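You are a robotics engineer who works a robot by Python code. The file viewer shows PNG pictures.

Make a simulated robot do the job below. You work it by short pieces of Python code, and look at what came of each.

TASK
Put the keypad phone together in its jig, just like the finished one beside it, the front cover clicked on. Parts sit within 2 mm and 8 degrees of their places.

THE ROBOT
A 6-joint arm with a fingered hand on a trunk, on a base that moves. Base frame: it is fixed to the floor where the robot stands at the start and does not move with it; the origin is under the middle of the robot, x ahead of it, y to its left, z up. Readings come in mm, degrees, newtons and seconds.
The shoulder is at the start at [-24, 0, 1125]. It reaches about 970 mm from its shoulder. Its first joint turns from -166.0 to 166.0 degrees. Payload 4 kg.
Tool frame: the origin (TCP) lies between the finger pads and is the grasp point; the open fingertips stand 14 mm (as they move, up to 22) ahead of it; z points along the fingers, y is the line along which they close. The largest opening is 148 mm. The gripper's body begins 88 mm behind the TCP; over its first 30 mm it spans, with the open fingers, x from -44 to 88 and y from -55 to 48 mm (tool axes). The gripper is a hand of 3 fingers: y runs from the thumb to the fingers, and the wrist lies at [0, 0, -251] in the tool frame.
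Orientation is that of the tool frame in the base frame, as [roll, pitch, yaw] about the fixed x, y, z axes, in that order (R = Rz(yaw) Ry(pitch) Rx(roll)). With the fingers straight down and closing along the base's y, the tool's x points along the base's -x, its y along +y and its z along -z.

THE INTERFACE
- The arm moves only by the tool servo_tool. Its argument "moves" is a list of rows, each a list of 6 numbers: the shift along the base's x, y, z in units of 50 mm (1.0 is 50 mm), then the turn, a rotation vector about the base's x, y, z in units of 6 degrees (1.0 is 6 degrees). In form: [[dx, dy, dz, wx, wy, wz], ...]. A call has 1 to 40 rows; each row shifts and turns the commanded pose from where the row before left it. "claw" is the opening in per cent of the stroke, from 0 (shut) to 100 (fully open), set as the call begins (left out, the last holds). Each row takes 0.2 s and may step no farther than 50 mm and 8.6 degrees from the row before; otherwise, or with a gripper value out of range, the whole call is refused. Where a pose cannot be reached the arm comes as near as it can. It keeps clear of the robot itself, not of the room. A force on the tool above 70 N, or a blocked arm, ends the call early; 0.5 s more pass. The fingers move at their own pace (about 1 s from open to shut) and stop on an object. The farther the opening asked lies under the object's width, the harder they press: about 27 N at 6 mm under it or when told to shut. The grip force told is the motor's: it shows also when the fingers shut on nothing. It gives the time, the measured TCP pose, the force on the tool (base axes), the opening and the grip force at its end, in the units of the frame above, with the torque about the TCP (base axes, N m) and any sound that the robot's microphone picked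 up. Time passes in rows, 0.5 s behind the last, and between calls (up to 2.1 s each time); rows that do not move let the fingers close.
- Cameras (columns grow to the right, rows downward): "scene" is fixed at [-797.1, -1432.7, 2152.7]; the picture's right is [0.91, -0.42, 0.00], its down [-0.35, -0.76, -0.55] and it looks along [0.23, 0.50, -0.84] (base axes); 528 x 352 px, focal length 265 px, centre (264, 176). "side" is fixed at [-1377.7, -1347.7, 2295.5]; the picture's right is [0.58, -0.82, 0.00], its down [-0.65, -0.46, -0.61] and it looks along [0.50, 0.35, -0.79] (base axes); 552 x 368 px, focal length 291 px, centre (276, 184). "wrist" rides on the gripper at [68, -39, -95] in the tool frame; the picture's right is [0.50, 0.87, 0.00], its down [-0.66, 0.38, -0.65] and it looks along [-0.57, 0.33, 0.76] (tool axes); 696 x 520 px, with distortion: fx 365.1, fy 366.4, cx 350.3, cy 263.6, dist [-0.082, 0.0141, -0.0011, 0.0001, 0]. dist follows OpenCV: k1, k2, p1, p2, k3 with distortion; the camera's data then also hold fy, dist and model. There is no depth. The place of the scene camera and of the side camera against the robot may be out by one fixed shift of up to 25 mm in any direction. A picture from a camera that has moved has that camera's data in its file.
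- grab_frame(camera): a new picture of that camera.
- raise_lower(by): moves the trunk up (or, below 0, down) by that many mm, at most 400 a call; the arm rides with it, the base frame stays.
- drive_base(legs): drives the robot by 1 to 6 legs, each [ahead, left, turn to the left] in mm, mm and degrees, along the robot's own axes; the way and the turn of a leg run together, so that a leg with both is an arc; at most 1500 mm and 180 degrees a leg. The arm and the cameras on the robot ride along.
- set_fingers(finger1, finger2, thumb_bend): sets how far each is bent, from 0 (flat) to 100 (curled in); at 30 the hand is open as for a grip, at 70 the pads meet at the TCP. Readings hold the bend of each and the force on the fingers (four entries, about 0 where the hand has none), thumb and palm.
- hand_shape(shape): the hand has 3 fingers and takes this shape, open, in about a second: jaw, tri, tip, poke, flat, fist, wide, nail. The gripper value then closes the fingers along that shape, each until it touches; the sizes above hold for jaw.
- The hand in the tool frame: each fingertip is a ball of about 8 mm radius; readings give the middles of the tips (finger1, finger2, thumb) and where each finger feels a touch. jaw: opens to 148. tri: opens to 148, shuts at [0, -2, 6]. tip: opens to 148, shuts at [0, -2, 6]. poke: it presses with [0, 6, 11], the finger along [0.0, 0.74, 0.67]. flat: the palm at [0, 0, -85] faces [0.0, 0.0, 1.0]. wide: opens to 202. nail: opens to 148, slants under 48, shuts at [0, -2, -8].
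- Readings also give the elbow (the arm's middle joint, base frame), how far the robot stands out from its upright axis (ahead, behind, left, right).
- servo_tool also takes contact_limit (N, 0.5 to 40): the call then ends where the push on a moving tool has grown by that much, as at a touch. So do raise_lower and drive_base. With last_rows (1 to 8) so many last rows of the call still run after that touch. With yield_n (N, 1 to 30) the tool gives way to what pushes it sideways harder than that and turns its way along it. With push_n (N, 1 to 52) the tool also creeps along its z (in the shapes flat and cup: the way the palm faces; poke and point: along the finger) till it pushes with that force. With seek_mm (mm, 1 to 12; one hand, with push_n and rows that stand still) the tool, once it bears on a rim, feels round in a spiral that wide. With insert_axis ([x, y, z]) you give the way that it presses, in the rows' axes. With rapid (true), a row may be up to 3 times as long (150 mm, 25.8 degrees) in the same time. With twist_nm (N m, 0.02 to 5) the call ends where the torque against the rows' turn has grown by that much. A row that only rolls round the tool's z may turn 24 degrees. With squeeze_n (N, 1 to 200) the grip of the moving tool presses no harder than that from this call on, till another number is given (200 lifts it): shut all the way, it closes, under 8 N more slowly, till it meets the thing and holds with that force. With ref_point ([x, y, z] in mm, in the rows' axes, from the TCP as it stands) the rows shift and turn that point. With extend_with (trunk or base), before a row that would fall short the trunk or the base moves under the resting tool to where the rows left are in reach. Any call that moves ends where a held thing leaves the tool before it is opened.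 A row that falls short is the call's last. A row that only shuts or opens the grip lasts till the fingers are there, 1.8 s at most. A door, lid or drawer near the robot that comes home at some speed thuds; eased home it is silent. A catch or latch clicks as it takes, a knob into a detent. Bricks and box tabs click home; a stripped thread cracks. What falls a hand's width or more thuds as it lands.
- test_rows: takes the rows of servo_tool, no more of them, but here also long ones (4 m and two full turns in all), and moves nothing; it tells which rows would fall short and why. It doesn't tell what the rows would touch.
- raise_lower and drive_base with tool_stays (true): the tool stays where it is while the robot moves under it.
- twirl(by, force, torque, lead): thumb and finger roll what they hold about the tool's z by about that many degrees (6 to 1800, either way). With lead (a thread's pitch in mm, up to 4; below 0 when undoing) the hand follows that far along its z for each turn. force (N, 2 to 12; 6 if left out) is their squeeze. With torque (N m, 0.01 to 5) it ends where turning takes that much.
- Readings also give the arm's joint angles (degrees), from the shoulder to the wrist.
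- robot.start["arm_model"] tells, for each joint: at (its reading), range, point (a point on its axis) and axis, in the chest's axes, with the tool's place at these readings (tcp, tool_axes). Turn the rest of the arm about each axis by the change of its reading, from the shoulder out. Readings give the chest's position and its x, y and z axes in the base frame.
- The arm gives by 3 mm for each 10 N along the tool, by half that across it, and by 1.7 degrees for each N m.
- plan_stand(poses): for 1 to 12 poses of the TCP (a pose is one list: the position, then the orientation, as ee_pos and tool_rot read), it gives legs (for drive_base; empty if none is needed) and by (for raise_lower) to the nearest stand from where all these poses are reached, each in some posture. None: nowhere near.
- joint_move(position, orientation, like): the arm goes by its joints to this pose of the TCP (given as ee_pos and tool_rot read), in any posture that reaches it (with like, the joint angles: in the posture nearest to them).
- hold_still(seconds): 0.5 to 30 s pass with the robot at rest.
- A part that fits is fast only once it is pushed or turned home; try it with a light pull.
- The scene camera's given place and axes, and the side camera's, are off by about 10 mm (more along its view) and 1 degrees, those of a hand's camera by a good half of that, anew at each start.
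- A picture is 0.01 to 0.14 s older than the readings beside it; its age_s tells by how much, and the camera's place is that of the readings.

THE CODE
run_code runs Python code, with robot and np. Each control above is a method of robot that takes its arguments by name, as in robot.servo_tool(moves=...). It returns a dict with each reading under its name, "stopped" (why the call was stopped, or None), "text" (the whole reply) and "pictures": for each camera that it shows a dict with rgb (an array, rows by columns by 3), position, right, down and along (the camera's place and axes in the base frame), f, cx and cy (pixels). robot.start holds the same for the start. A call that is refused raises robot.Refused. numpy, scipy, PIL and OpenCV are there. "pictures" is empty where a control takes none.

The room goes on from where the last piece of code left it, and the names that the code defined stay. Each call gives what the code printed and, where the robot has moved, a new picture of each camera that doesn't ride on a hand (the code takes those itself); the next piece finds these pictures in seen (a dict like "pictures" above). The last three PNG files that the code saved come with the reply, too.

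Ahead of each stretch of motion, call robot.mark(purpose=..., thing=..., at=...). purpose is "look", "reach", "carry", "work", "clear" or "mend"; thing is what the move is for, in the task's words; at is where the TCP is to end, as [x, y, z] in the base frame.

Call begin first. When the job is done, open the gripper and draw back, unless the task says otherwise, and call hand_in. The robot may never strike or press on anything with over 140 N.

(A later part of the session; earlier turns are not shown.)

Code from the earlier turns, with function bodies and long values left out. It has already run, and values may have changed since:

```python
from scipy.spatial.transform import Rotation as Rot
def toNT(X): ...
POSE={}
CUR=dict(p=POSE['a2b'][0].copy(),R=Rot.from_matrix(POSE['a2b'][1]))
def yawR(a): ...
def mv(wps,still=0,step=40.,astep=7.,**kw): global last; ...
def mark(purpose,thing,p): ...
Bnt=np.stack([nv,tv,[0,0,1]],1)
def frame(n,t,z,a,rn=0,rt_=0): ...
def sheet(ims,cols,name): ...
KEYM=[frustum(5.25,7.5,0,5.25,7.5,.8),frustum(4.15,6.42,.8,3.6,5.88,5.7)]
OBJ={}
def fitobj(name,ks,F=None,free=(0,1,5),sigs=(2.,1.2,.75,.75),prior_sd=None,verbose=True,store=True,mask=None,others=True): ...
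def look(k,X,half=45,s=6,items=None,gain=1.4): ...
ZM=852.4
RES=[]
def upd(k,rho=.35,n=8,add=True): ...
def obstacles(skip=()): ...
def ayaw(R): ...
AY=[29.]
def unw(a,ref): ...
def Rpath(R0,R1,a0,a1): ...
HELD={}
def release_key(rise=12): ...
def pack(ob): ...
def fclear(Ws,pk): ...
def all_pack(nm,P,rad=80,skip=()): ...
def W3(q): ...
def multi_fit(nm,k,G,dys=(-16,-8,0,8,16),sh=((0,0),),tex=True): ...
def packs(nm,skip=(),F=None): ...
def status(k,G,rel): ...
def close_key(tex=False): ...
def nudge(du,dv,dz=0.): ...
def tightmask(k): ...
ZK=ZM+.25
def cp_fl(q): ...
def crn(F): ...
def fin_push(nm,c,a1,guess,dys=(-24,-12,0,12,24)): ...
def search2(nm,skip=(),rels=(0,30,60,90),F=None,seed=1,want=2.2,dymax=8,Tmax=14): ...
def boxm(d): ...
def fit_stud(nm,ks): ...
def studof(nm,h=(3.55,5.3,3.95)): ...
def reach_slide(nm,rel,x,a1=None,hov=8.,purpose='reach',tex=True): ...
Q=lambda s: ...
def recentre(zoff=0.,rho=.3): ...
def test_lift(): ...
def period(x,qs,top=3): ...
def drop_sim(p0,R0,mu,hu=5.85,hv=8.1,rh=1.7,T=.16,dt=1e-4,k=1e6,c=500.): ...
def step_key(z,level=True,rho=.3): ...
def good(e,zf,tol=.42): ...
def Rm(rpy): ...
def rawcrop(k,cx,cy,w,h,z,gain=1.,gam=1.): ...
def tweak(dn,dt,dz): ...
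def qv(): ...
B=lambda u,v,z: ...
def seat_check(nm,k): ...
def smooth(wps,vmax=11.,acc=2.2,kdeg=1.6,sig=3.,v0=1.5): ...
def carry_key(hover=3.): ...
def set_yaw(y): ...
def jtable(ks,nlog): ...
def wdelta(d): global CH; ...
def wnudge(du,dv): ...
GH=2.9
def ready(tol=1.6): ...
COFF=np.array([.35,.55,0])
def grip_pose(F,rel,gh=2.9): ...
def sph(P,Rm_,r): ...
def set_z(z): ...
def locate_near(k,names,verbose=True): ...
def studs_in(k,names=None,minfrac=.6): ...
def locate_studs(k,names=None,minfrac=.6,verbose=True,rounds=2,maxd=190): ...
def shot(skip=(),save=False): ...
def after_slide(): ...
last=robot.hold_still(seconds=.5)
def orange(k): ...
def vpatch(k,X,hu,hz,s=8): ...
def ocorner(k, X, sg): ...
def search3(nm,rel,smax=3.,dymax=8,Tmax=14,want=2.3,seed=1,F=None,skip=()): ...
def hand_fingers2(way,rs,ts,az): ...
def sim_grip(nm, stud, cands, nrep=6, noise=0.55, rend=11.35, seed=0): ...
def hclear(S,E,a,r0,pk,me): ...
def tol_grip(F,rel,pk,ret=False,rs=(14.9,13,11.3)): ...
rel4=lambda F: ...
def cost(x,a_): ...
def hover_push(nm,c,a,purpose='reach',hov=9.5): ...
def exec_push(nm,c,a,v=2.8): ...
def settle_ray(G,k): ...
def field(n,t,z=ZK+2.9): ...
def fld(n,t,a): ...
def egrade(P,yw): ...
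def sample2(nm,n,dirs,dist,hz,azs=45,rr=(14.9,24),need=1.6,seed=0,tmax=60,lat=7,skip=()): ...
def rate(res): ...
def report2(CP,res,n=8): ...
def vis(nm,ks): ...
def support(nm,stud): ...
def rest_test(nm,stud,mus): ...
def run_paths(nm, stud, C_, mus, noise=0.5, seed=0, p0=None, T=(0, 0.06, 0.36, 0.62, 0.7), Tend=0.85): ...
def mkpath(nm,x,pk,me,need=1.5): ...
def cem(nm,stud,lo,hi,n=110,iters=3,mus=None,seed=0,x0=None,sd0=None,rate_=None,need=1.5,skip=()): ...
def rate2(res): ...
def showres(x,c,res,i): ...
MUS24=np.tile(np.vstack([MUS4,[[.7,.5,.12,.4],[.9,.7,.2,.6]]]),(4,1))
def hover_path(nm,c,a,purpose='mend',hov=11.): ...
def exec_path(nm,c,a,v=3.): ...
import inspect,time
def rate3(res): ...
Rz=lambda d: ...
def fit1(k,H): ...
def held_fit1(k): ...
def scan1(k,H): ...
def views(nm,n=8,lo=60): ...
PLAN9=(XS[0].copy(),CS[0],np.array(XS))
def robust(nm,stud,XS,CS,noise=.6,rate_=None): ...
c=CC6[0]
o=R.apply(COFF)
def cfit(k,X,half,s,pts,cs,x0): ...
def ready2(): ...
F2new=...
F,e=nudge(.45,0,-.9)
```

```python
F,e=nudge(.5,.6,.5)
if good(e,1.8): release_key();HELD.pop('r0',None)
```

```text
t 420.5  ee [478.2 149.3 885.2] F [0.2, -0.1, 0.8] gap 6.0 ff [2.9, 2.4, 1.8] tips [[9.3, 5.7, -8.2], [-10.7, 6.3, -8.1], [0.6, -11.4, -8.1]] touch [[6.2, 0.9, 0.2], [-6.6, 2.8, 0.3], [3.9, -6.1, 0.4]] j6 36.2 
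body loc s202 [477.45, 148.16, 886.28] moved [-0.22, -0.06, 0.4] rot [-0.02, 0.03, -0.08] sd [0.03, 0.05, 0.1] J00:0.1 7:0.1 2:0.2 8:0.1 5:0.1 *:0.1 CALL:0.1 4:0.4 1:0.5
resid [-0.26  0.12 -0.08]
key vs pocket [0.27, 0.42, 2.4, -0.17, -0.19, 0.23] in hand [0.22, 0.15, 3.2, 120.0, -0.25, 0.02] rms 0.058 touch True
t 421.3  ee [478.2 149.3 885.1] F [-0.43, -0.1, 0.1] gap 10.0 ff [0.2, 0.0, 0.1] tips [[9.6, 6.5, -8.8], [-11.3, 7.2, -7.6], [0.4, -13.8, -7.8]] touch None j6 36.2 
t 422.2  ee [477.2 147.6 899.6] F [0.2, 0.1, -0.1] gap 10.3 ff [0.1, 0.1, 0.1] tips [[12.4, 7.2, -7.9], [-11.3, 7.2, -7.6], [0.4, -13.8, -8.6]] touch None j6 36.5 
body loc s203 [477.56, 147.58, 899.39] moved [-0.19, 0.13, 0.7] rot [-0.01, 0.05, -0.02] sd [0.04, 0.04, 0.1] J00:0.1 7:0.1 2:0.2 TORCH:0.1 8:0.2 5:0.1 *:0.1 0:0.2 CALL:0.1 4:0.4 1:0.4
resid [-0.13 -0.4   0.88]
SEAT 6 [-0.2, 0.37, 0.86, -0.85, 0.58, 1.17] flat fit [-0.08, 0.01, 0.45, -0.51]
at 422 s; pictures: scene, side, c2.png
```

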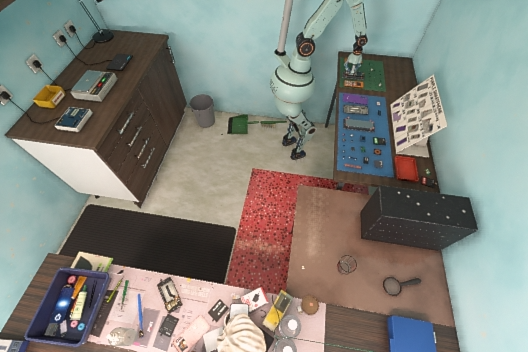

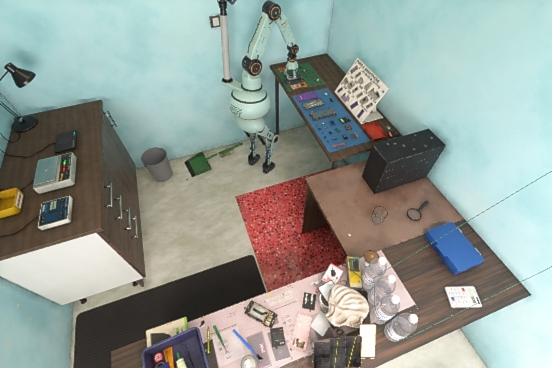

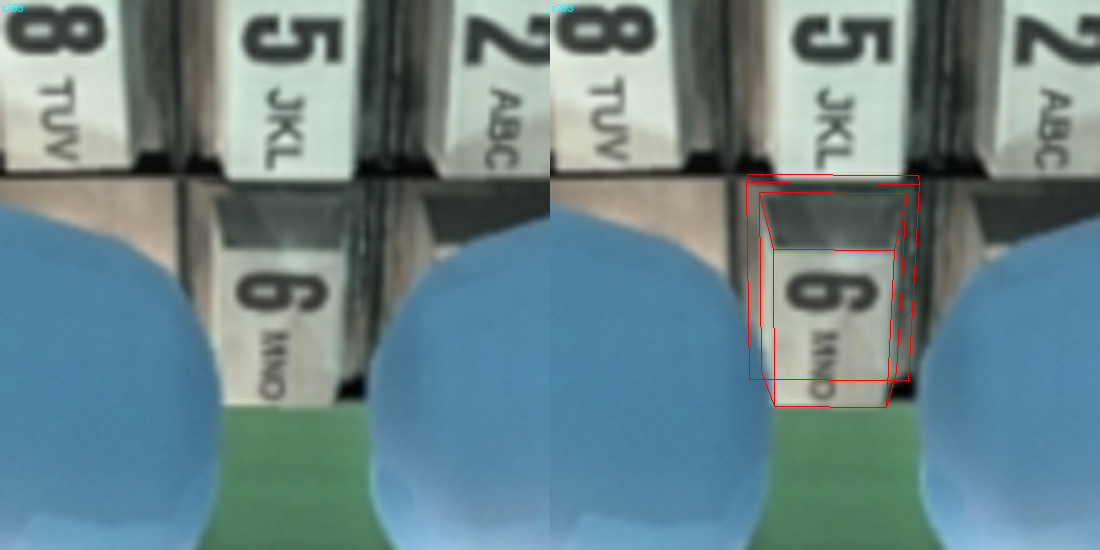

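```python
print(c[0],toNT(POSE['s190'][0]+o),toNT(POSE['s191'][0]+o),ZM)
```

```text
        q=np.concatenate([q[:,keep],q[:,ends],A_+sb[...,None]*B_],1);vc=np.concatenate([vc[:,keep],vc[:,ends],vc[:,bi]],1);rad=np.r_[rad[keep],rad[ends],rad[bi]]
        for f in (cp_cap,cp_fl):
            cp=f(q);e=cp-q;d=np.linalg.norm(e,axis=2);Ps.append(o[:,None]+cp@Rt);Ns.append((e/np.maximum(d,1e-6)[...,None])@Rt);Ds.append(rad-d);Vs.append(vc);Ms.append(np.where(rad[None]>1,.5+mu[:,2:3]*2,mu[:,2:3]));nf+=len(rad)
        P=np.concatenate(Ps,1);Nn=np.concatenate(Ns,1);D=np.concatenate(Ds,1);M=np.concatenate(Ms,1);r=P-p[:,None]
        vr=v[:,None]+np.cross(w[:,None],r)-np.concatenate(Vs,1);vn=(vr*Nn).sum(2);vt=vr-vn[...,None]*Nn
        fn=np.where(D>0,np.maximum(k*D-c*vn,0),0)
        if acc is None: acc=np.zeros_like(P)
        acc+=vt*dt;acc-=(acc*Nn).sum(2)[...,None]*Nn
        ft=-k*acc-c*.6*vt;m=np.linalg.norm(ft,axis=2);s=np.minimum(1,M*fn/np.maximum(m,1e-9));ft*=s[...,None]
        acc*=np.minimum(1,M*fn/np.maximum(k*np.linalg.norm(acc,axis=2),1e-9))[...,None]
        Fc=fn[...,None]*Nn+ft;fmax=np.maximum(fmax,D[:,-nf:].max(1))
        if it==0: ra=np.zeros((N,3));mur=mu[:,3] if mu.shape[1]>3 else np.full(N,.5)
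        lim=mur*fn[:,:-nf].sum(1);ra+=w*dt;tr_=-k*4*ra-c*2*w;tr_*=np.minimum(1,lim/np.maximum(np.linalg.norm(tr_,axis=1),1e-9))[:,None];ra*=np.minimum(1,lim/np.maximum(k*4*np.linalg.norm(ra,axis=1),1e-9))[:,None]
        v+=(Fc.sum(1)+[0,0,-9810.])*dt;tq=np.einsum('nji,nj->ni',R,np.cross(r,Fc).sum(1)+tr_);wb=np.einsum('nji,nj->ni',R,w)
        wb+=(tq-np.cross(wb,wb*KI))/KI*dt;w=np.einsum('nij,nj->ni',R,wb);p+=v*dt;R=Rot.from_rotvec(w*dt).as_matrix()@R
        if rec and it%rec==0: hist.append((p-R@COM,R.copy()))
    return p-R@COM,R,fmax,hist

[[664.2 164.9   4. ]
 [661.4 155.8   4. ]
 [661.9 146.7   4.3]] [663.2 164.9 862.2] [662.5 146.6 856.1] 852.4
at 422 s; pictures: none, as the robot has not moved
```

```python
def cem2(nm,stud,lo,hi,x0,n=40,iters=2,m=12,noise=.8,seed=0,sd0=.08,need=1.8,rate_=None,keep=6):
    rng=np.random.default_rng(seed);lo,hi=np.array(lo,float),np.array(hi,float);pk=all_pack(nm,OBJ[nm][1][0],80,());me=pack([o for o in obstacles() if o[0]==nm]);el=np.array(x0)
    for it in range(iters):
        X=[];C_=[];t0=time.time()
        while len(X)<n and time.time()-t0<25:
            x=np.clip(el[rng.integers(len(el))]+rng.normal(0,1,len(lo))*(hi-lo)*sd0*.8**it,lo,hi);c=mkpath(nm,x,pk,me,need)
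            if c is not None: X.append(x);C_.append(c)
        res=run_paths(nm,stud,C_,MUS24[rng.permutation(24)[:m]],noise=noise,seed=seed+it);s=(rate_ or rate3)(res).mean(1);idx=np.argsort(-s)[:keep];el=np.array(X)[idx];print('it',it,len(X),s[idx].round(2),s.mean().round(2),round(time.time()-t0))
    return el,[C_[i] for i in idx]
el9,CC9=cem2('9','p24',[80,16,-6.5,3,225,4,2.6,240,2],[135,23,3,6,300,13,5,330,10],PLAN9[2][[0,2,8,6,7]],n=44,iters=4)
idx=robust('9','p24',el9,CC9,noise=.8)
```

```text
it 0 44 [2.9 2.8 2.7 2.7 2.7 2.6] 1.76 48
it 1 44 [3.1 3.1 3.  3.  2.9 2.8] 2.18 49
it 2 44 [3.1 2.9 2.9 2.9 2.8 2.8] 2.36 42
it 3 44 [3.2 3.1 3.  3.  3.  2.9] 2.35 46
0 [112.6, 21.9, -4.2, 3.4, 254.3, 9.4, 4.2, 308.4, 6.6] clr 2.2 sc 3.04 flat 0.96 side 0.0 E>2 0.88 E med 3.4 yaw [144. 155. 161.] pos [699.9  79.8]
3 [114.3, 22.4, -4.2, 3.5, 253.2, 9.3, 4.3, 302.0, 6.4] clr 2.3 sc 3.01 flat 1.0 side 0.0 E>2 0.71 E med 3.2 yaw [148. 159. 167.] pos [699.4  79.5]
5 [112.3, 22.5, -3.9, 3.6, 255.2, 8.3, 4.4, 297.8, 7.5] clr 2.1 sc 2.84 flat 0.96 side 0.0 E>2 0.75 E med 3.0 yaw [145. 159. 163.] pos [699.9  79.3]
4 [113.8, 23.0, -3.7, 3.6, 257.8, 11.3, 3.8, 314.3, 5.4] clr 2.6 sc 2.73 flat 1.0 side 0.0 E>2 0.71 E med 2.7 yaw [134. 152. 165.] pos [700.3  79.4]
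1 [114.3, 22.2, -4.0, 3.9, 256.0, 9.2, 4.6, 306.6, 7.6] clr 2.2 sc 2.65 flat 1.0 side 0.0 E>2 0.62 E med 3.0 yaw [129. 153. 167.] pos [700.5  79. ]
2 [117.7, 23.0, -3.8, 3.3, 254.7, 12.2, 3.8, 312.7, 5.0] clr 2.3 sc 2.55 flat 1.0 side 0.0 E>2 0.62 E med 2.8 yaw [135. 154. 164.] pos [699.9  79.6]
at 422 s; pictures: none, as the robot has not moved
```

```python
x9=(el9[0]+el9[3])/2;pk,me=packs('9');c=mkpath('9',x9,all_pack('9',OBJ['9'][1][0],80,()),me,1.5);a=x9[0]-270;print(c,a)
BJ=[r for r in RES]
k=hover_path('9',(c[0]+[-.7,-1.8,0],c[1],c[2]+.5,c[3]),a,purpose='reach',hov=10.)
RES[:]=RES[-1:];upd(k,add=False)
F9=fitobj('9',[k],free=range(6),sigs=(1.,.75,.75),store=False,prior_sd=(1,1,.5,3,3,3),mask=tightmask(k))
sheet([look(k,F9[0],90,4,items=[],gain=1.5),look(k,F9[0],90,4,gain=1.5)],2,'c1.png')
```

```text
(array([[703.3,  86.2,   3.5],
       [700.3,  75.8,   3.5],
       [704. ,  70.4,   4.2]]), np.float64(1.9795062554710254), np.float64(22.17384428828015), np.float64(2.3369047005630534)) -156.58264604176492
t 424.5  ee [701.   87.9 866.5] F [-0.4, 0.8, -0.6] gap 26.6 ff [0.0, 0.0, 0.0] tips [[19.6, 11.1, -8.9], [-19.1, 10.6, -7.7], [-0.2, -21.7, -7.5]] touch None j6 62.7 
stud loc s204 [701.59, 87.41, 866.51] prior [701.53, 87.18, 866.05] sd [0.13, 0.06, 0.16] [('p04', [0.1, 0.0]), ('p05', [0.0, -0.0]), ('p13', [0.6, 1.2]), ('p14', [-0.3, 0.8]), ('p15', [-0.2, 0.2]), ('p23', [-0.0, -0.7]), ('p24', [-0.1, -0.4]), ('p25', [-0.0, -0.2])]
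resid [-0.47  2.19  0.81]
hand off [ 0.5 -2.6 -0.6] r [22.5 21.8 21.7]
resid [0. 0. 0.]
9 [697.83, 89.99, 856.98, 155.96, 6.23, -28.3] rms 6.5 sd [0.03 0.04 0.06 0.17 0.21 0.14] 1
at 425 s; pictures: scene, side, c1.png
```

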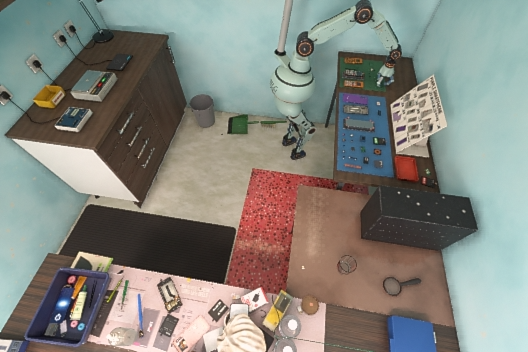

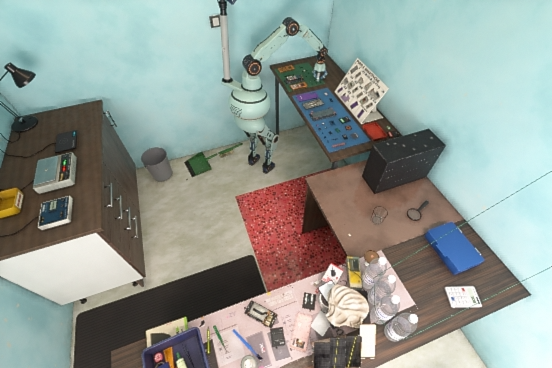

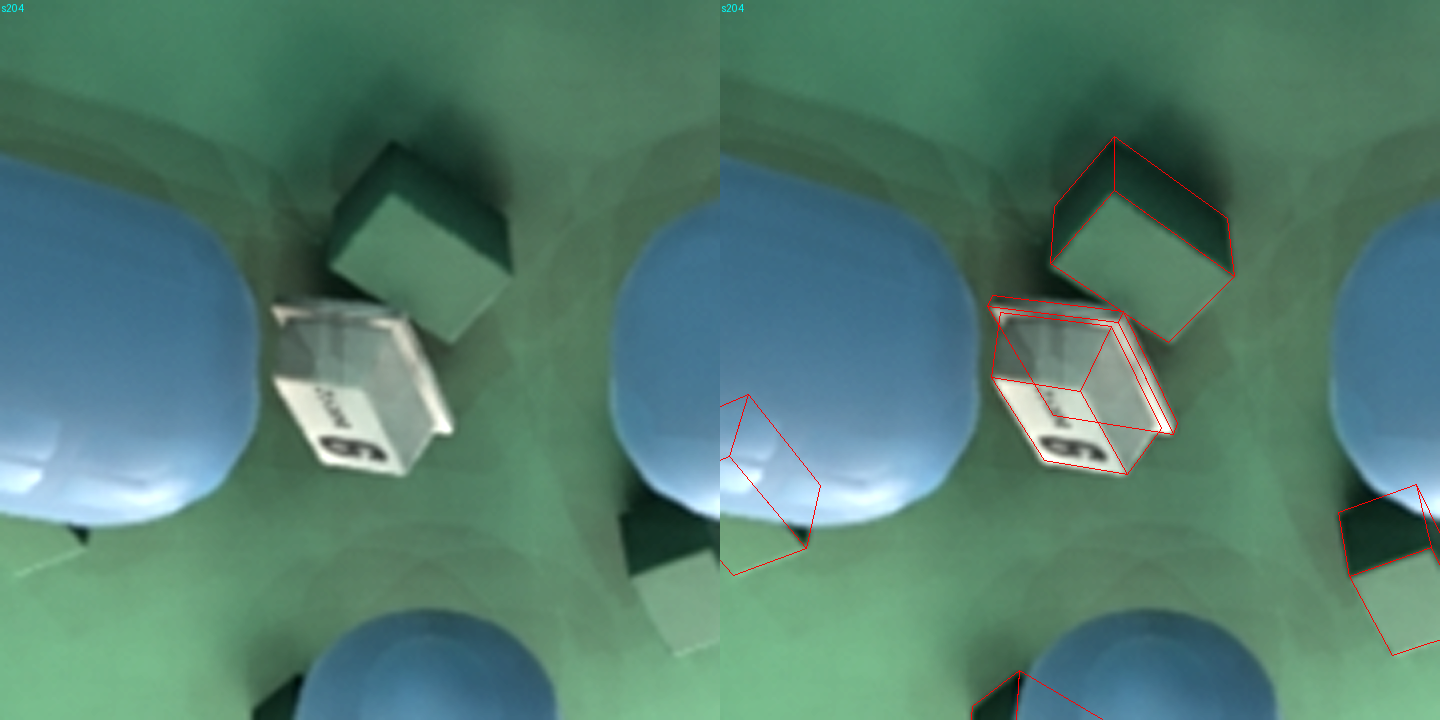

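```python
R=yawR(a);o=R.apply(COFF);S,M,E=[W3(q+[-.2,.4,0])-o for q in c[0]]
mark('work','9 key',E)
mv([(S+[0,0,4.5],R,6)],still=0,contact_limit=3);AY[0]=a
k=shot(['9']);upd(k);off=toNT(S+[0,0,4.5]-POSE[k][0]);print('off',off.round(2))
if np.abs(off).max()<1.8 and not last['stopped']:
    mv([(S,R,2.5),(M,R,3),(E,R,3)],still=1,contact_limit=3)
    if last['stopped']: RES[:]=[]
    k=shot(['9']);upd(k);HELD['k']=k
    G=frame(699.7,79.6,ZK,156)
    sheet([look(k,G[0],90,4,items=[],gain=1.6),look(k,G[0],90,4,items=[(KEYM,G)],gain=1.6)],2,'c1.png')
```

```text
t 425.6  ee [702.   84.8 861.2] F [-0.1, 0.9, -1.2] gap 26.6 ff [0.0, 0.0, 0.0] tips [[19.6, 11.1, -8.9], [-19.1, 10.6, -7.7], [-0.2, -21.7, -7.5]] touch None j6 63.9 
stud loc s205 [702.91, 86.29, 859.98] prior [702.39, 85.15, 860.57] sd [0.09, 0.05, 0.13] [('p04', [0.3, 0.2]), ('p05', [0.1, 0.0]), ('p13', [0.0, -0.0]), ('p14', [0.2, -0.1]), ('p15', [0.1, 0.2]), ('p23', [-0.0, -0.2]), ('p24', [-0.6, -0.2]), ('p25', [-0.1, 0.0])]
resid [ 0.17 -0.34 -0.2 ]
off [-0.3  0.7  0.4]
t 428.1  ee [704.4  69.2 856. ] F [0.0, 0.2, 0.7] gap 26.6 ff [0.1, 0.1, 0.1] tips [[19.6, 11.1, -8.9], [-19.1, 10.6, -7.7], [-0.2, -21.7, -7.5]] touch None j6 62.2 
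stud loc s206 [704.83, 70.32, 855.8] prior [704.51, 69.54, 856.1] sd [0.11, 0.07, 0.13] [('p04', [2.2, 1.4]), ('p05', [0.1, -0.1]), ('p13', [-0.3, -0.1]), ('p15', [0.1, -0.2]), ('p23', [0.5, -0.8]), ('p24', [-3.8, 2.9]), ('p25', [-0.3, -0.2])]
resid [ 1.07 -0.68 -0.6 ]
at 428 s; pictures: scene, side, c1.png
```

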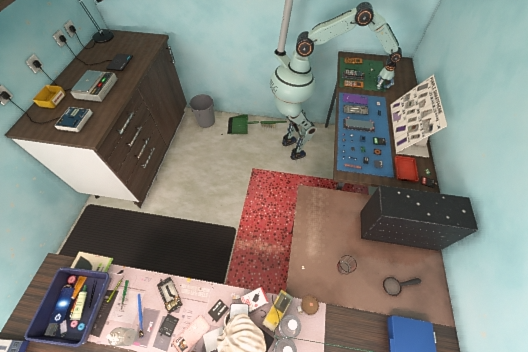

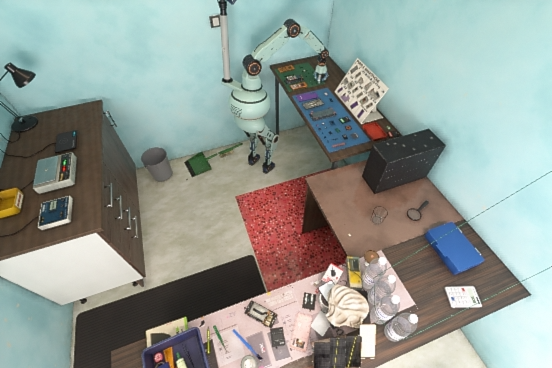

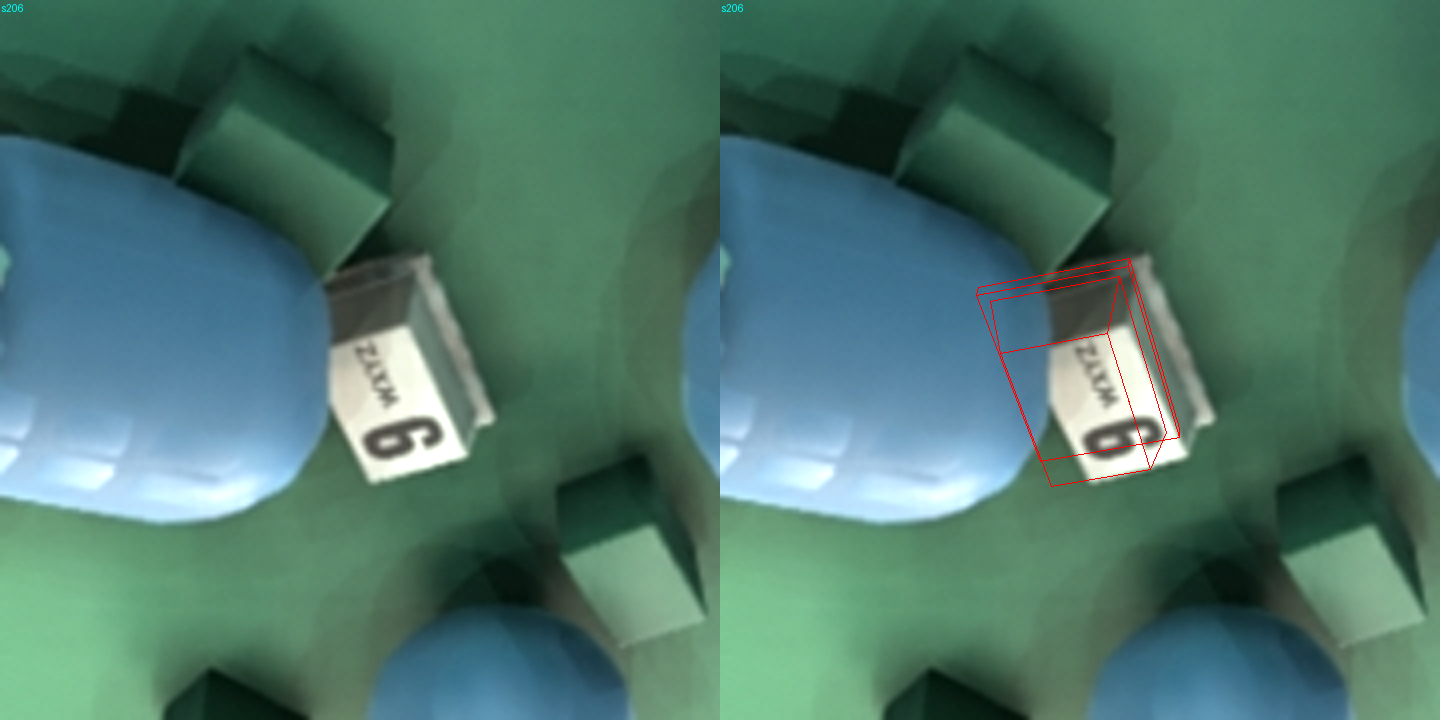

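```python
G1=cfit(k,G[0],90,4,[(409,324),(468,455),(372,485),(428,254),(495,418)],[[-3.6,-5.9,5.7],[-3.6,5.9,5.7],[3.6,5.9,5.7],[-5.3,-7.5,-.25],[-5.3,7.5,-.25]],[701,79,160])
G=multi_fit('9',k,G1,dys=(0,),tex=False)
sheet([look(k,G[0],60,5,items=[],gain=1.6),look(k,G[0],60,5,gain=1.6)],2,'c1.png')
pk,me=packs('9')
for rel in (60,240): print(rel,tol_grip(G,rel,pk,True))
for dy in (0,-2,-4):
    P,R=grip_pose(G,60,GH);R=Rz(dy)*R
    print(dy,[[round(float(fclear([sph(P+G[1]@[ac,al,0],R.as_matrix(),r) for r in (14.5,13,11.3)],pk)[0]),1) for al in (-1.2,-.6,0,.6,1.2)] for ac in (-.6,0,.6)])
```

```text
[701.6  78.6 161.9] [ 0.   0.6 -0.1  1.1 -0.3 -0.1 -0.1 -1.1  0.4 -0.3]
[(6.39, [701.64, 78.64, 852.65, 162.6])]
60 (np.float64(1.4752206685567342), -3.5, -0.7, 1.1)
240 (np.float64(-4.692897319029179), 3.5, 0.7, 2.2)
0 [[-0.3, -0.4, -0.5, -0.5, -0.5], [0.2, 0.1, 0.1, 0.0, 0.0], [0.8, 0.7, 0.6, 0.6, 0.6]]
-2 [[0.2, 0.0, -0.0, -0.1, -0.1], [0.7, 0.6, 0.5, 0.5, 0.5], [1.2, 1.1, 1.1, 1.0, 1.0]]
-4 [[0.6, 0.5, 0.4, 0.4, 0.4], [1.2, 1.0, 1.0, 1.0, 0.9], [1.7, 1.6, 1.5, 1.5, 1.5]]
at 428 s; pictures: c1.png
```

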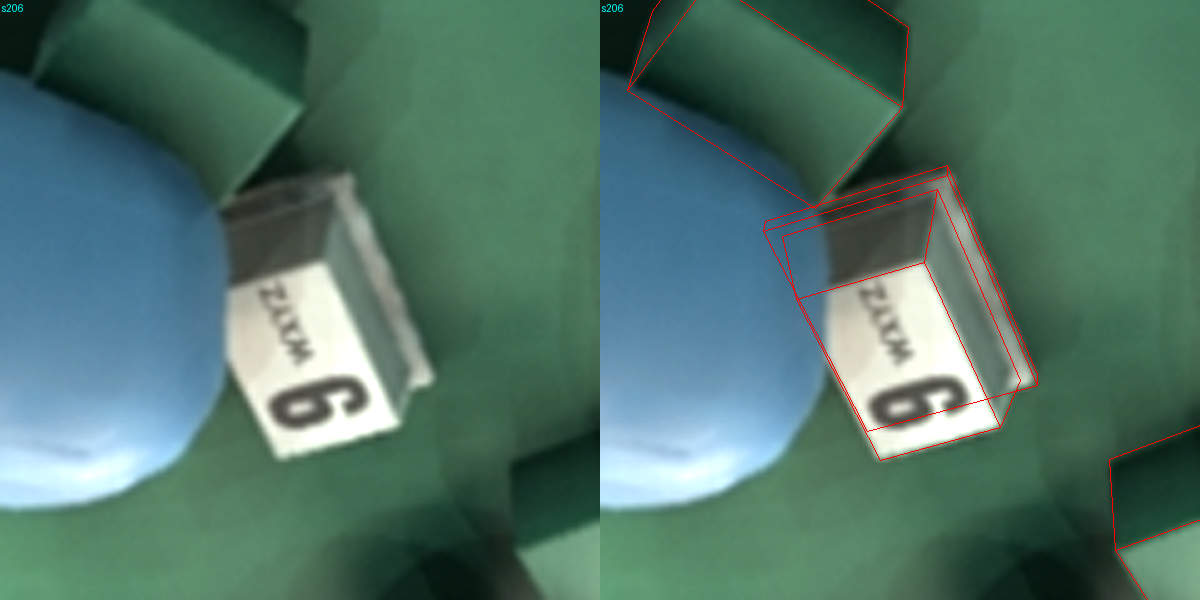

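```python
G=frame(701.62,78.62,ZK,162.3);OBJ['9']=(KEYM,G);pk,me=packs('9')
for yaw in (102,97,92):
  print('yaw',yaw)
  for t_ in (80,78.5,77,75.5):
    print(t_,[round(float(fld([n_],[t_],[yaw])[0]),1) for n_ in range(695,703)])
P1,R1=grip_pose(G,60,GH);R1=Rz(-7)*R1;P1=P1+G[1]@[.6,0,0]
P0,R0=POSE[k][0],Rot.from_matrix(POSE[k][1]);a0=unw(ayaw(R0),AY[0]);a1=unw(ayaw(R1),a0);print(a0,a1,toNT(P1))
Rs=Rpath(R0,R1,a0,a1)
for s in np.linspace(0,1,6):
    P=P0+(P1-P0)*s;Rm_=Rs(s).as_matrix()
    print(round(s,1),[(r,round(float(fclear([sph(P,Rm_,r)],pk)[0]),1),round(float(fclear([sph(P,Rm_,r)],me)[0]),1)) for r in (22,20,17.5,14.9,11.3)])
```

```text
yaw 102
80 [0.2, 0.4, 0.6, 0.9, 1.1, 1.4, 1.2, 0.4]
78.5 [0.9, 1.2, 1.6, 1.9, 2.2, 1.6, 0.7, -0.2]
77 [0.9, 1.2, 1.6, 2.1, 2.1, 1.2, 0.4, -0.5]
75.5 [1.0, 1.3, 1.8, 2.3, 1.6, 0.7, -0.1, -1.0]
yaw 97
80 [1.2, 1.3, 1.6, 1.8, 2.1, 2.3, 2.4, 1.6]
78.5 [1.7, 2.1, 2.5, 3.0, 3.2, 2.8, 1.9, 1.0]
77 [1.6, 2.1, 2.6, 3.2, 3.1, 2.2, 1.4, 0.6]
75.5 [1.7, 2.1, 2.7, 3.2, 2.5, 1.7, 0.8, -0.1]
yaw 92
80 [2.1, 2.3, 2.5, 2.7, 3.0, 3.0, 2.5, 1.7]
78.5 [2.9, 3.3, 3.7, 4.1, 4.1, 3.5, 2.6, 1.6]
77 [2.8, 3.4, 4.0, 4.6, 4.0, 3.2, 2.3, 1.6]
75.5 [2.7, 3.3, 3.9, 4.3, 3.5, 2.6, 1.7, 0.9]
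-156.77224541903033 -144.70000000000002 [700.4  79.  855.5]
0.0 [(22, 1.0, -0.4), (20, 0.7, -1.6), (17.5, 0.6, -2.4), (14.9, -0.3, -2.7), (11.3, -1.7, -2.7)]
0.2 [(22, 2.2, 1.3), (20, 1.9, -0.2), (17.5, 1.2, -1.7), (14.9, 0.2, -2.4), (11.3, -1.1, -2.7)]
0.4 [(22, 3.3, 3.0), (20, 2.5, 1.4), (17.5, 1.6, -0.4), (14.9, 0.7, -1.7), (11.3, -0.4, -2.8)]
0.6 [(22, 3.4, 3.4), (20, 2.9, 3.2), (17.5, 2.1, 1.2), (14.9, 1.2, -0.6), (11.3, 0.4, -2.2)]
0.8 [(22, 3.4, 3.4), (20, 3.2, 3.4), (17.5, 2.5, 2.8), (14.9, 1.7, 0.8), (11.3, 1.5, -1.4)]
1.0 [(22, 3.3, 3.3), (20, 3.3, 3.3), (17.5, 2.9, 3.3), (14.9, 2.4, 2.1), (11.3, 2.7, -0.7)]
at 428 s; pictures: none, as the robot has not moved
```

```python
mark('reach','9 key',P1)
mv([(P0+(P1-P0)*.4,Rs(.4),5),(P0+(P1-P0)*.8,Rs(.8),5)],still=0,contact_limit=2.5)
if not last['stopped']:
    mv([(P1,R1,4)],still=3,claw=9.5,squeeze_n=2)
AY[0]=a1
HELD.update(nm='9',rel=60,tex=True)
k=shot(['9']);upd(k);HELD['k']=k;G=multi_fit('9',k,G,dys=(0,),tex=False);status(k,G,60)
```

```text
t 429.0  ee [701.2  74.9 856.2] F [-0.3, 0.8, -0.1] gap 26.6 ff [0.1, 0.0, 0.0] tips [[19.6, 11.1, -8.9], [-19.1, 10.6, -7.7], [-0.2, -21.7, -7.5]] touch None j6 52.6 
t 430.3  ee [699.6  76.8 854.7] F [-0.06, -0.01, 0.07] gap 15.4 ff [0.0, 0.0, 0.1] tips [[11.8, 6.7, -8.9], [-12.7, 6.6, -9.2], [-0.5, -16.4, -9.0]] touch None j6 50.7 
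stud loc s207 [700.93, 78.71, 855.01] prior [700.21, 77.11, 854.71] sd [0.1, 0.06, 0.12] [('p05', [0.1, 0.2]), ('p13', [-0.1, -0.1]), ('p15', [0.2, 0.1]), ('p24', [0.1, -0.0]), ('p25', [-0.3, -0.1])]
resid [ 0.66 -0.38 -0.56]
[(7.09, [701.71, 78.99, 852.65, 162.76])]
tips in key frame [[-11.9, -4.8, 11.2], [3.2, 14.6, 11.6], [13.9, -9.1, 11.4]] height 2.36 rel 52.4 hand tilt [0.1 0. ]
closing clearance (np.float64(1.6723166116234172), 'p25') centre off (key frame) [-0.  -0.5  0.5]
at 430 s; pictures: scene, side, c1.png
```

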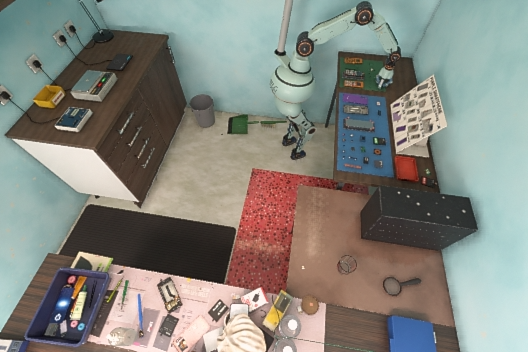

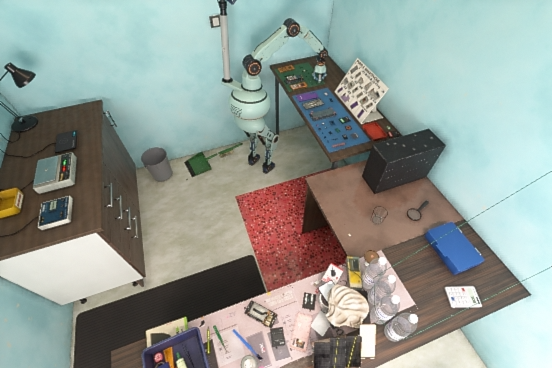

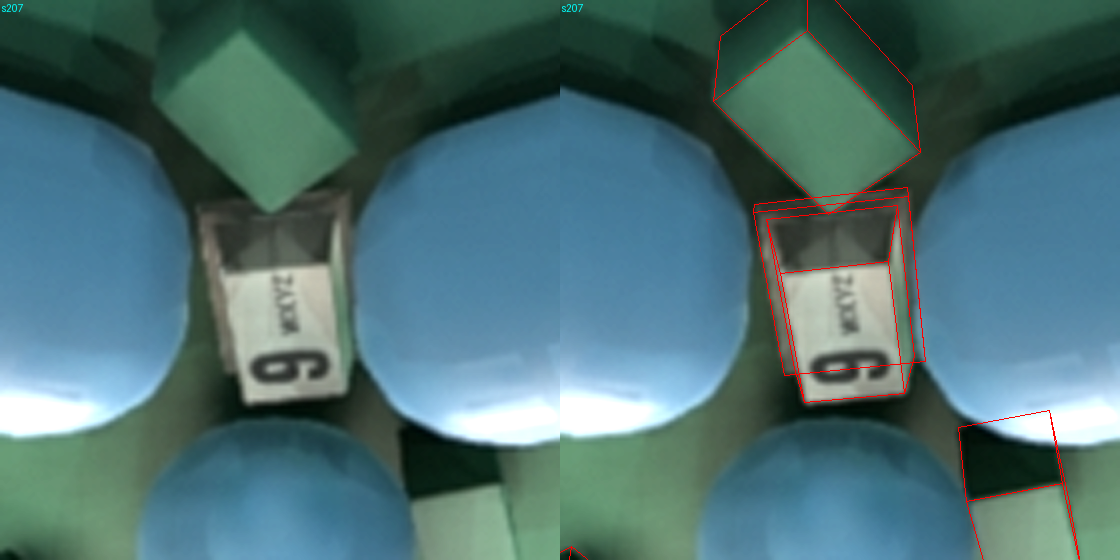

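```python
G=(G[0]+G[1]@[0,.1,0],Rz(-1).as_matrix()@G[1]);OBJ['9']=(KEYM,G)
close_key(tex=True,still=5)
```

```text
t 431.6  ee [699.6  76.9 854.8] F [-0.01, -0.04, 0.0] gap 7.7 ff [1.2, 1.4, 1.7] tips [[9.3, 6.5, -7.3], [-10.7, 5.3, -7.9], [0.4, -11.6, -8.7]] touch [[6.7, -1.3, -0.1], [-6.1, 1.4, -0.1], [2.5, -6.5, -0.7]] j6 50.7 
stud loc s208 [700.88, 78.69, 855.1] prior [700.14, 77.13, 854.81] sd [0.1, 0.06, 0.13] [('p05', [0.1, 0.1]), ('p13', [-0.2, -0.2]), ('p15', [0.2, 0.0]), ('p24', [0.1, 0.3]), ('p25', [-0.3, -0.4])]
resid [ 0.5  -0.32 -0.38]
[(5.02, [0.94, 1.0, 2.44, -59.78]), (5.02, [0.97, 0.99, 2.44, -59.78]), (5.02, [0.96, 0.97, 2.44, -59.78])]
legend s208 [0.32, -0.12, 2.45, -48.25, 0.09, 0.05] rms 0.066 n 968 sd [0.  0.  0.5]
legend s208 [0.33, -0.1, 2.45, -49.32, 0.09, 0.05] rms 0.074 n 1058 sd [0.  0.  0.3]
r [11.3 11.9 11.6]
touch z [[0.0, -0.3], [-1.2, -1.3], [-0.1, 0.0]] mean [[7.0, -0.7, -0.2], [-7.2, 0.8, -1.2], [1.9, -7.1, -0.0]] ff [1.2 1.3 1.7] gap 7.7 None
at 433 s; pictures: scene, side, c1.png
```

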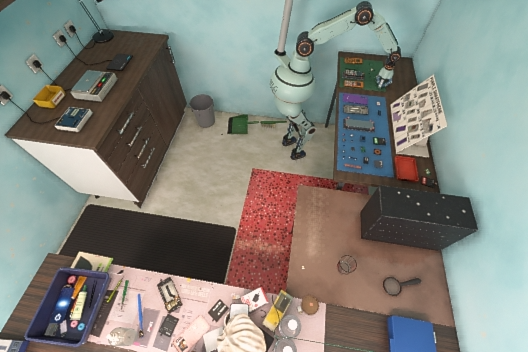

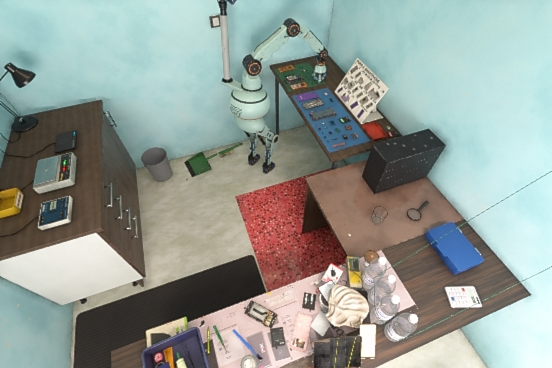

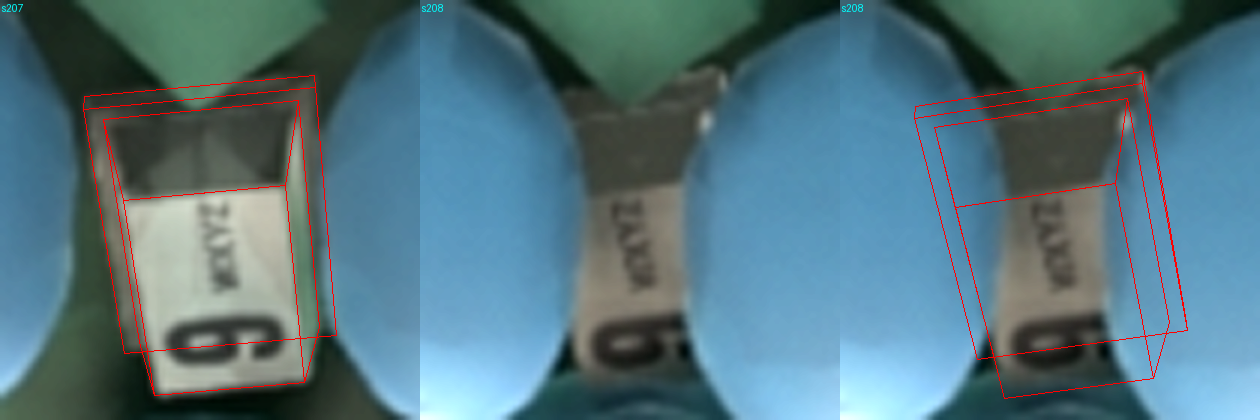

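```python
print([round(float(fld([698.3],[78.2],[a_])[0]),1) for a_ in (80,83,86,90,94)])
P=CUR['p'].copy();R=CUR['R'];D=Bnt@[-2.6,-.6,.2];mark('work','9 key',P+D)
mv([(P+D/2,Rz(-6.5)*R,3),(P+D,Rz(-13)*R,3)],still=0,astep=6.6)
mv([],still=2,claw=9.5)
AY[0]=unw(ayaw(CUR['R']),AY[0])
k=shot(['9']);upd(k);HELD['k']=k;G=multi_fit('9',k,frame(698.6,78.3,ZK,154),dys=(-6,0,6));status(k,G,60)
pk,me=packs('9');print(tol_grip(G,60,pk,True))
```

```text
[2.9, 3.6, 4.2, 4.7, 3.9]
t 433.4  ee [697.2  78.  855.6] F [-0.2, -0.3, 0.3] gap 8.1 ff [1.6, 1.5, 2.1] tips [[9.3, 6.5, -7.3], [-10.4, 5.0, -8.7], [0.1, -11.4, -9.0]] touch [[7.1, -1.0, -1.2], [-6.8, 0.8, -0.6], [3.2, -6.2, -1.0]] j6 63.6 
t 434.5  ee [696.9  78.1 855.3] F [0.03, -0.02, 0.33] gap 14.2 ff [0.1, 0.0, 0.1] tips [[13.3, 6.4, -7.6], [-12.8, 6.5, -8.3], [-0.3, -14.6, -7.7]] touch None j6 63.5 
stud loc s209 [697.91, 78.38, 855.07] prior [698.07, 77.88, 854.37] sd [0.11, 0.07, 0.15] [('p04', [0.1, 0.1]), ('p05', [0.3, 0.1]), ('p13', [-0.2, 0.3]), ('p15', [0.3, 0.1]), ('p23', [0.9, -0.4]), ('p24', [-0.7, -0.5]), ('p25', [-1.7, 0.6])]
resid [ 0.1  -0.02 -0.51]
[(5.61, [698.45, 78.52, 852.65, 153.17]), (5.61, [698.45, 78.52, 852.65, 153.16]), (5.61, [698.45, 78.52, 852.65, 153.16])]
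tips in key frame [[-13.1, -5.5, 10.0], [3.9, 14.3, 10.7], [11.6, -9.0, 10.1]] height 2.42 rel 48.9 hand tilt [0.  0.1]
closing clearance (np.float64(2.862631041019813), 'mat') centre off (key frame) [ 0.2 -0.3  0.5]
(np.float64(3.3499999999999543), 0, 0, -1)
at 435 s; pictures: scene, side, c1.png
```

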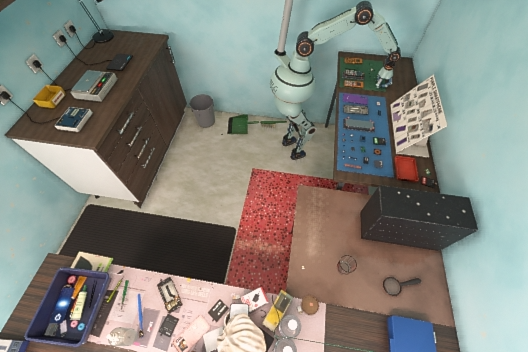

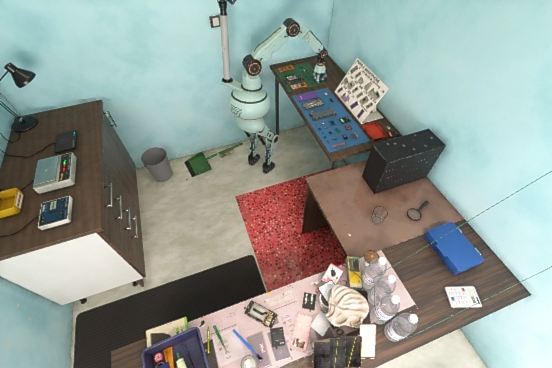

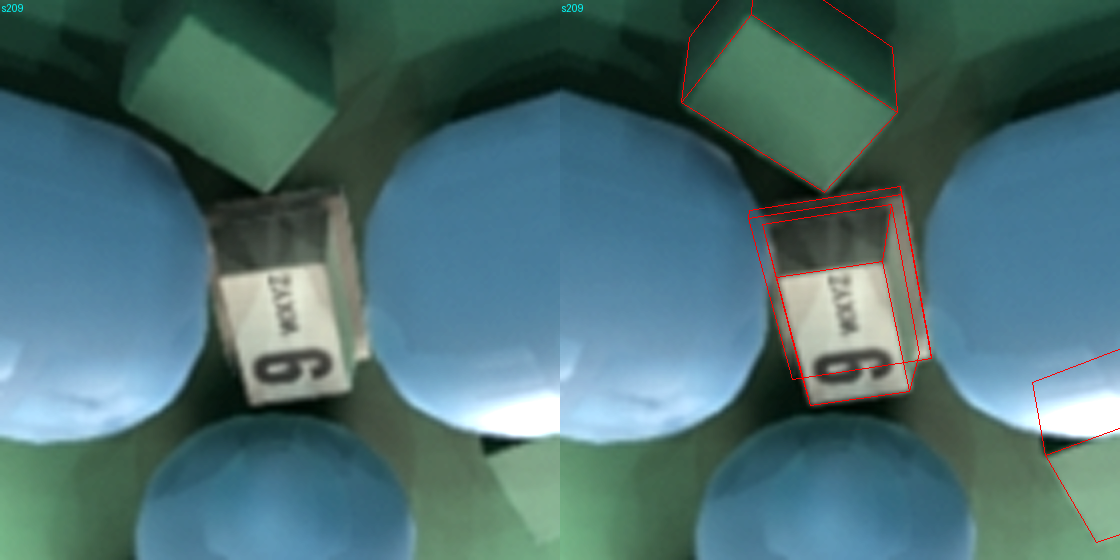

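```python
G=(G[0],Rz(-.7).as_matrix()@G[1]);OBJ['9']=(KEYM,G)
mark('reach','9 key',grip_pose(G,60,GH)[0])
recentre()
if ready2(): close_key(tex=True,still=5)
```

```text
delta [0.1 0.9 0.2]
t 435.4  ee [697.4  79.3 854.9] F [0.1, 0.4, -0.3] gap 13.7 ff [0.1, 0.1, 0.0] tips [[13.3, 6.4, -7.6], [-12.8, 6.5, -8.3], [-0.3, -14.6, -7.7]] touch None j6 53.2 
stud loc s210 [698.0, 79.39, 855.1] prior [697.81, 78.82, 854.71] sd [0.1, 0.06, 0.13] [('p05', [0.1, 0.2]), ('p13', [-0.4, 0.1]), ('p14', [1.8, -0.3]), ('p15', [-0.0, 0.1]), ('p24', [0.0, 0.0]), ('p25', [-0.3, -0.1])]
resid [ 0.11  0.1  -0.62]
[(5.18, [698.65, 78.58, 852.65, 152.24])]
tips in key frame [[-11.2, -8.8, 10.0], [1.6, 13.9, 10.8], [13.8, -7.4, 10.2]] height 2.45 rel 60.4 hand tilt [0.1 0. ]
closing clearance (np.float64(2.8808924601742545), 'mat') centre off (key frame) [-0.3  0.4  0.4]
t 436.8  ee [697.4  79.6 855.2] F [0.06, -0.07, 0.4] gap 6.2 ff [2.2, 1.2, 2.0] tips [[9.8, 6.9, -8.0], [-10.0, 5.7, -8.3], [0.5, -11.9, -7.7]] touch [[8.0, -0.3, 0.3], [-6.7, 1.6, -1.9], [5.1, -6.2, 0.3]] j6 53.2 
stud loc s211 [697.92, 79.71, 855.44] prior [697.77, 79.04, 855.0] sd [0.1, 0.06, 0.13] [('p05', [0.1, 0.1]), ('p13', [-0.2, 0.0]), ('p15', [0.1, 0.0]), ('p24', [0.4, 0.0]), ('p25', [-0.4, -0.2])]
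resid [ 0.03  0.36 -0.25]
[(4.7, [0.32, 0.48, 2.78, -59.61]), (4.7, [0.32, 0.48, 2.78, -59.62]), (4.71, [0.32, 0.49, 2.78, -59.65])]
legend s211 [0.33, 0.4, 2.78, -58.97, 0.11, 0.03] rms 0.161 n 944 sd [0.  0.  0.6]
legend s211 [0.33, 0.4, 2.78, -58.97, 0.11, 0.03] rms 0.161 n 947 sd [0.  0.  0.6]
r [12.  11.5 11.9]
touch z [[-0.3, 0.6], [-1.5, -1.1], [0.3, 0.5]] mean [[8.3, 0.2, 0.2], [-6.4, 1.9, -1.3], [3.9, -6.2, 0.4]] ff [2.2 1.2 2. ] gap 6.2 None
at 438 s; pictures: scene, side, c1.png
```

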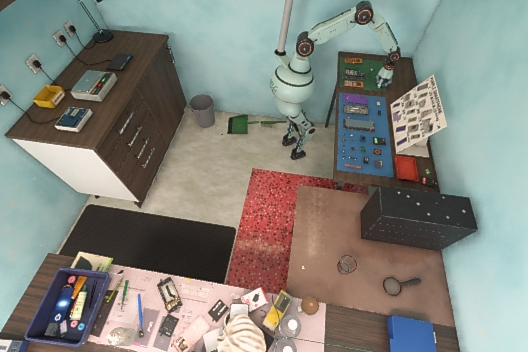

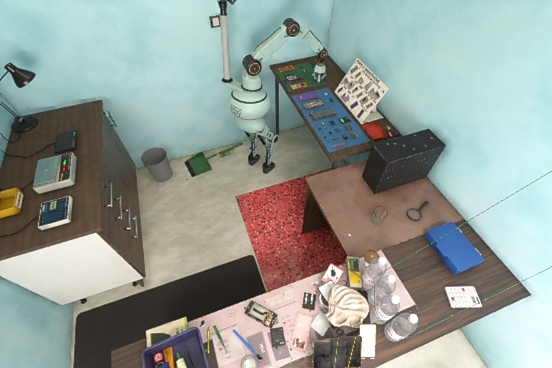

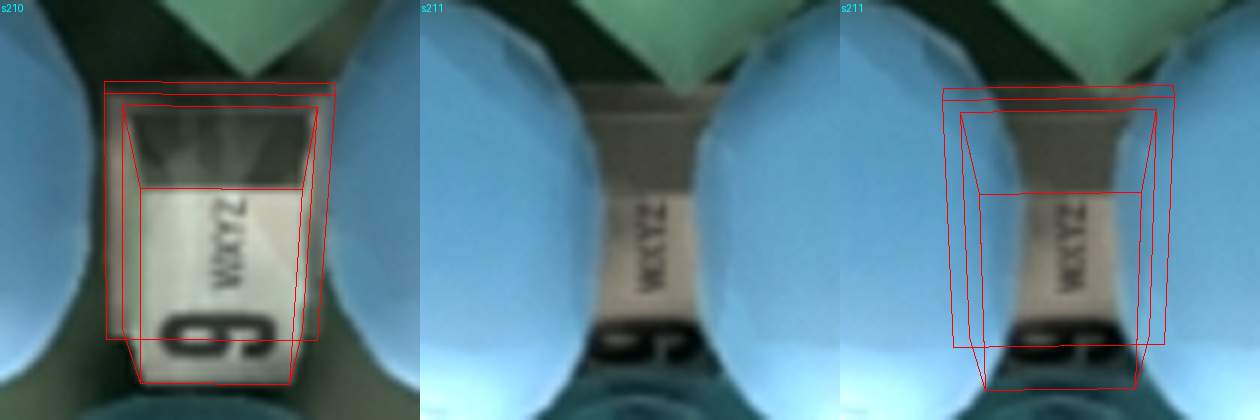

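```python
set_yaw(-60.)
print(qv());test_lift();print(qv())
```

```text
legend s211 [0.36, 0.44, 2.78, -60.0, 0.11, 0.03] rms 0.159 n 953 sd [0. 0.]
(np.float64(0.09), np.float64(2.49))
t 438.5  ee [697.   79.  857.5] F [0.2, 0.0, 0.3] gap 5.8 ff [1.8, 1.1, 1.9] tips [[9.8, 6.9, -8.0], [-10.0, 5.7, -8.3], [0.5, -11.9, -7.7]] touch [[7.8, -0.1, -0.8], [-5.9, 0.7, 0.1], [4.6, -6.3, 0.0]] j6 53.3 
stud loc s212 [697.72, 79.64, 858.21] prior [697.31, 79.19, 858.18] sd [0.11, 0.06, 0.15] [('p05', [0.4, -0.1]), ('p13', [-0.2, -0.1]), ('p15', [0.2, -0.4]), ('p24', [0.2, -0.1]), ('p25', [-0.6, 1.4])]
resid [-0.28  0.36 -0.29]
legend s212 [0.45, 0.41, 2.78, -60.0, 0.11, 0.03] rms 0.144 n 869 sd [0. 0.]
touch z [[0.0, -0.6], [0.1, -0.2], [0.0, -0.4]] mean [[6.6, 1.2, -0.3], [-5.1, 3.6, -0.0], [3.2, -5.4, -0.2]] ff [2.  1.6 1.5] gap 5.8 None
(np.float64(0.09), np.float64(2.49))
at 440 s; pictures: scene, side, c1.png
```

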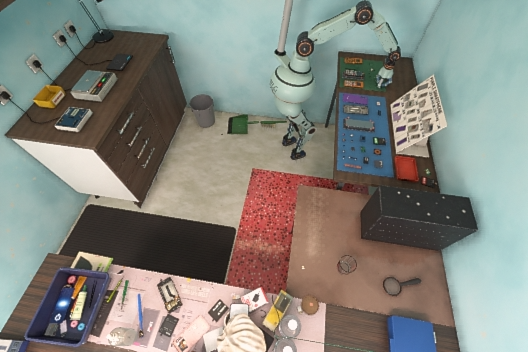

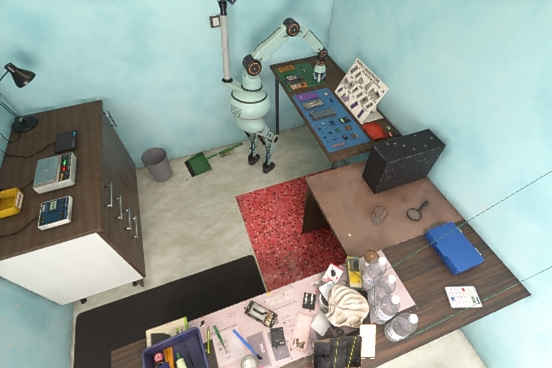

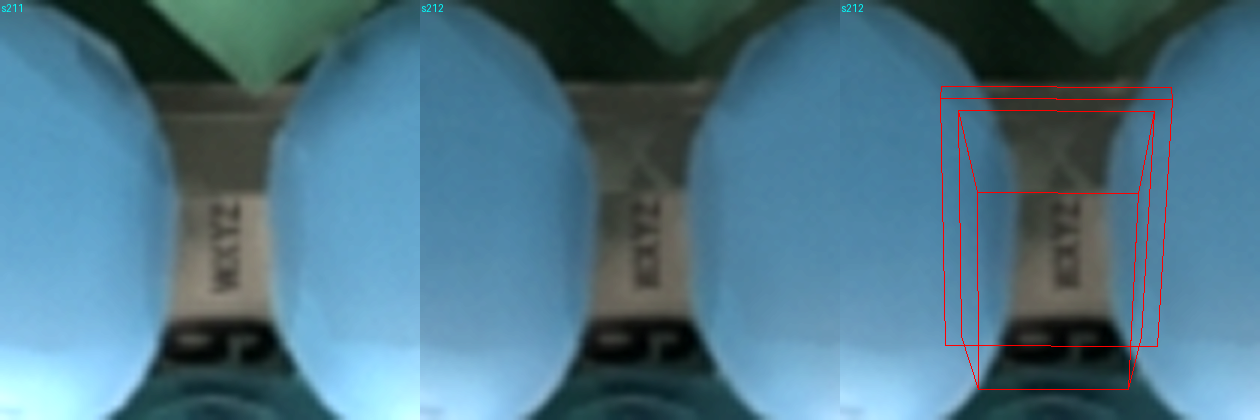

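```python
HELD['a1']=59.;H9=HELD['H']
k=carry_key(6);print(qv())
```

```text
rows 45 vmax 13.0
t 444.3  ee [585.3 110.8 887. ] F [0.6, 0.1, -0.7] gap 5.8 ff [1.8, 1.8, 1.6] tips [[9.8, 6.9, -8.0], [-10.0, 5.7, -8.3], [0.5, -11.9, -7.7]] touch [[6.3, 1.5, 0.1], [-4.8, 3.5, -0.3], [2.9, -6.4, 0.6]] j6 -43.7 
t 449.2  ee [465.9 145.4 888.9] F [1.3, 0.0, -0.5] gap 6.1 ff [2.3, 2.1, 1.9] tips [[9.8, 6.9, -8.0], [-10.0, 5.7, -8.3], [0.5, -11.9, -7.7]] touch [[6.7, 1.0, 0.0], [-5.2, 0.9, 0.2], [2.7, -6.0, 0.1]] j6 -145.0 
body loc s213 [466.23, 145.67, 889.74] moved [-0.21, -0.85, 0.5] rot [0.03, 0.04, -0.04] sd [0.15, 0.14, 0.18] J00:0.1 2:0.1 TORCH:0.1 0:0.3 CALL:0.2 1:0.3
resid [ 0.47 -2.02  0.25]
WARNING sag 0.2
key vs pocket [0.85, -2.46, 6.08, -0.21, -0.02, -0.02] in hand [0.34, 0.39, 2.98, -60.0, 0.11, 0.03] rms 0.093 touch True
floor 3.3
(np.float64(0.1), np.float64(2.66))
at 449 s; pictures: scene, side, c1.png
```

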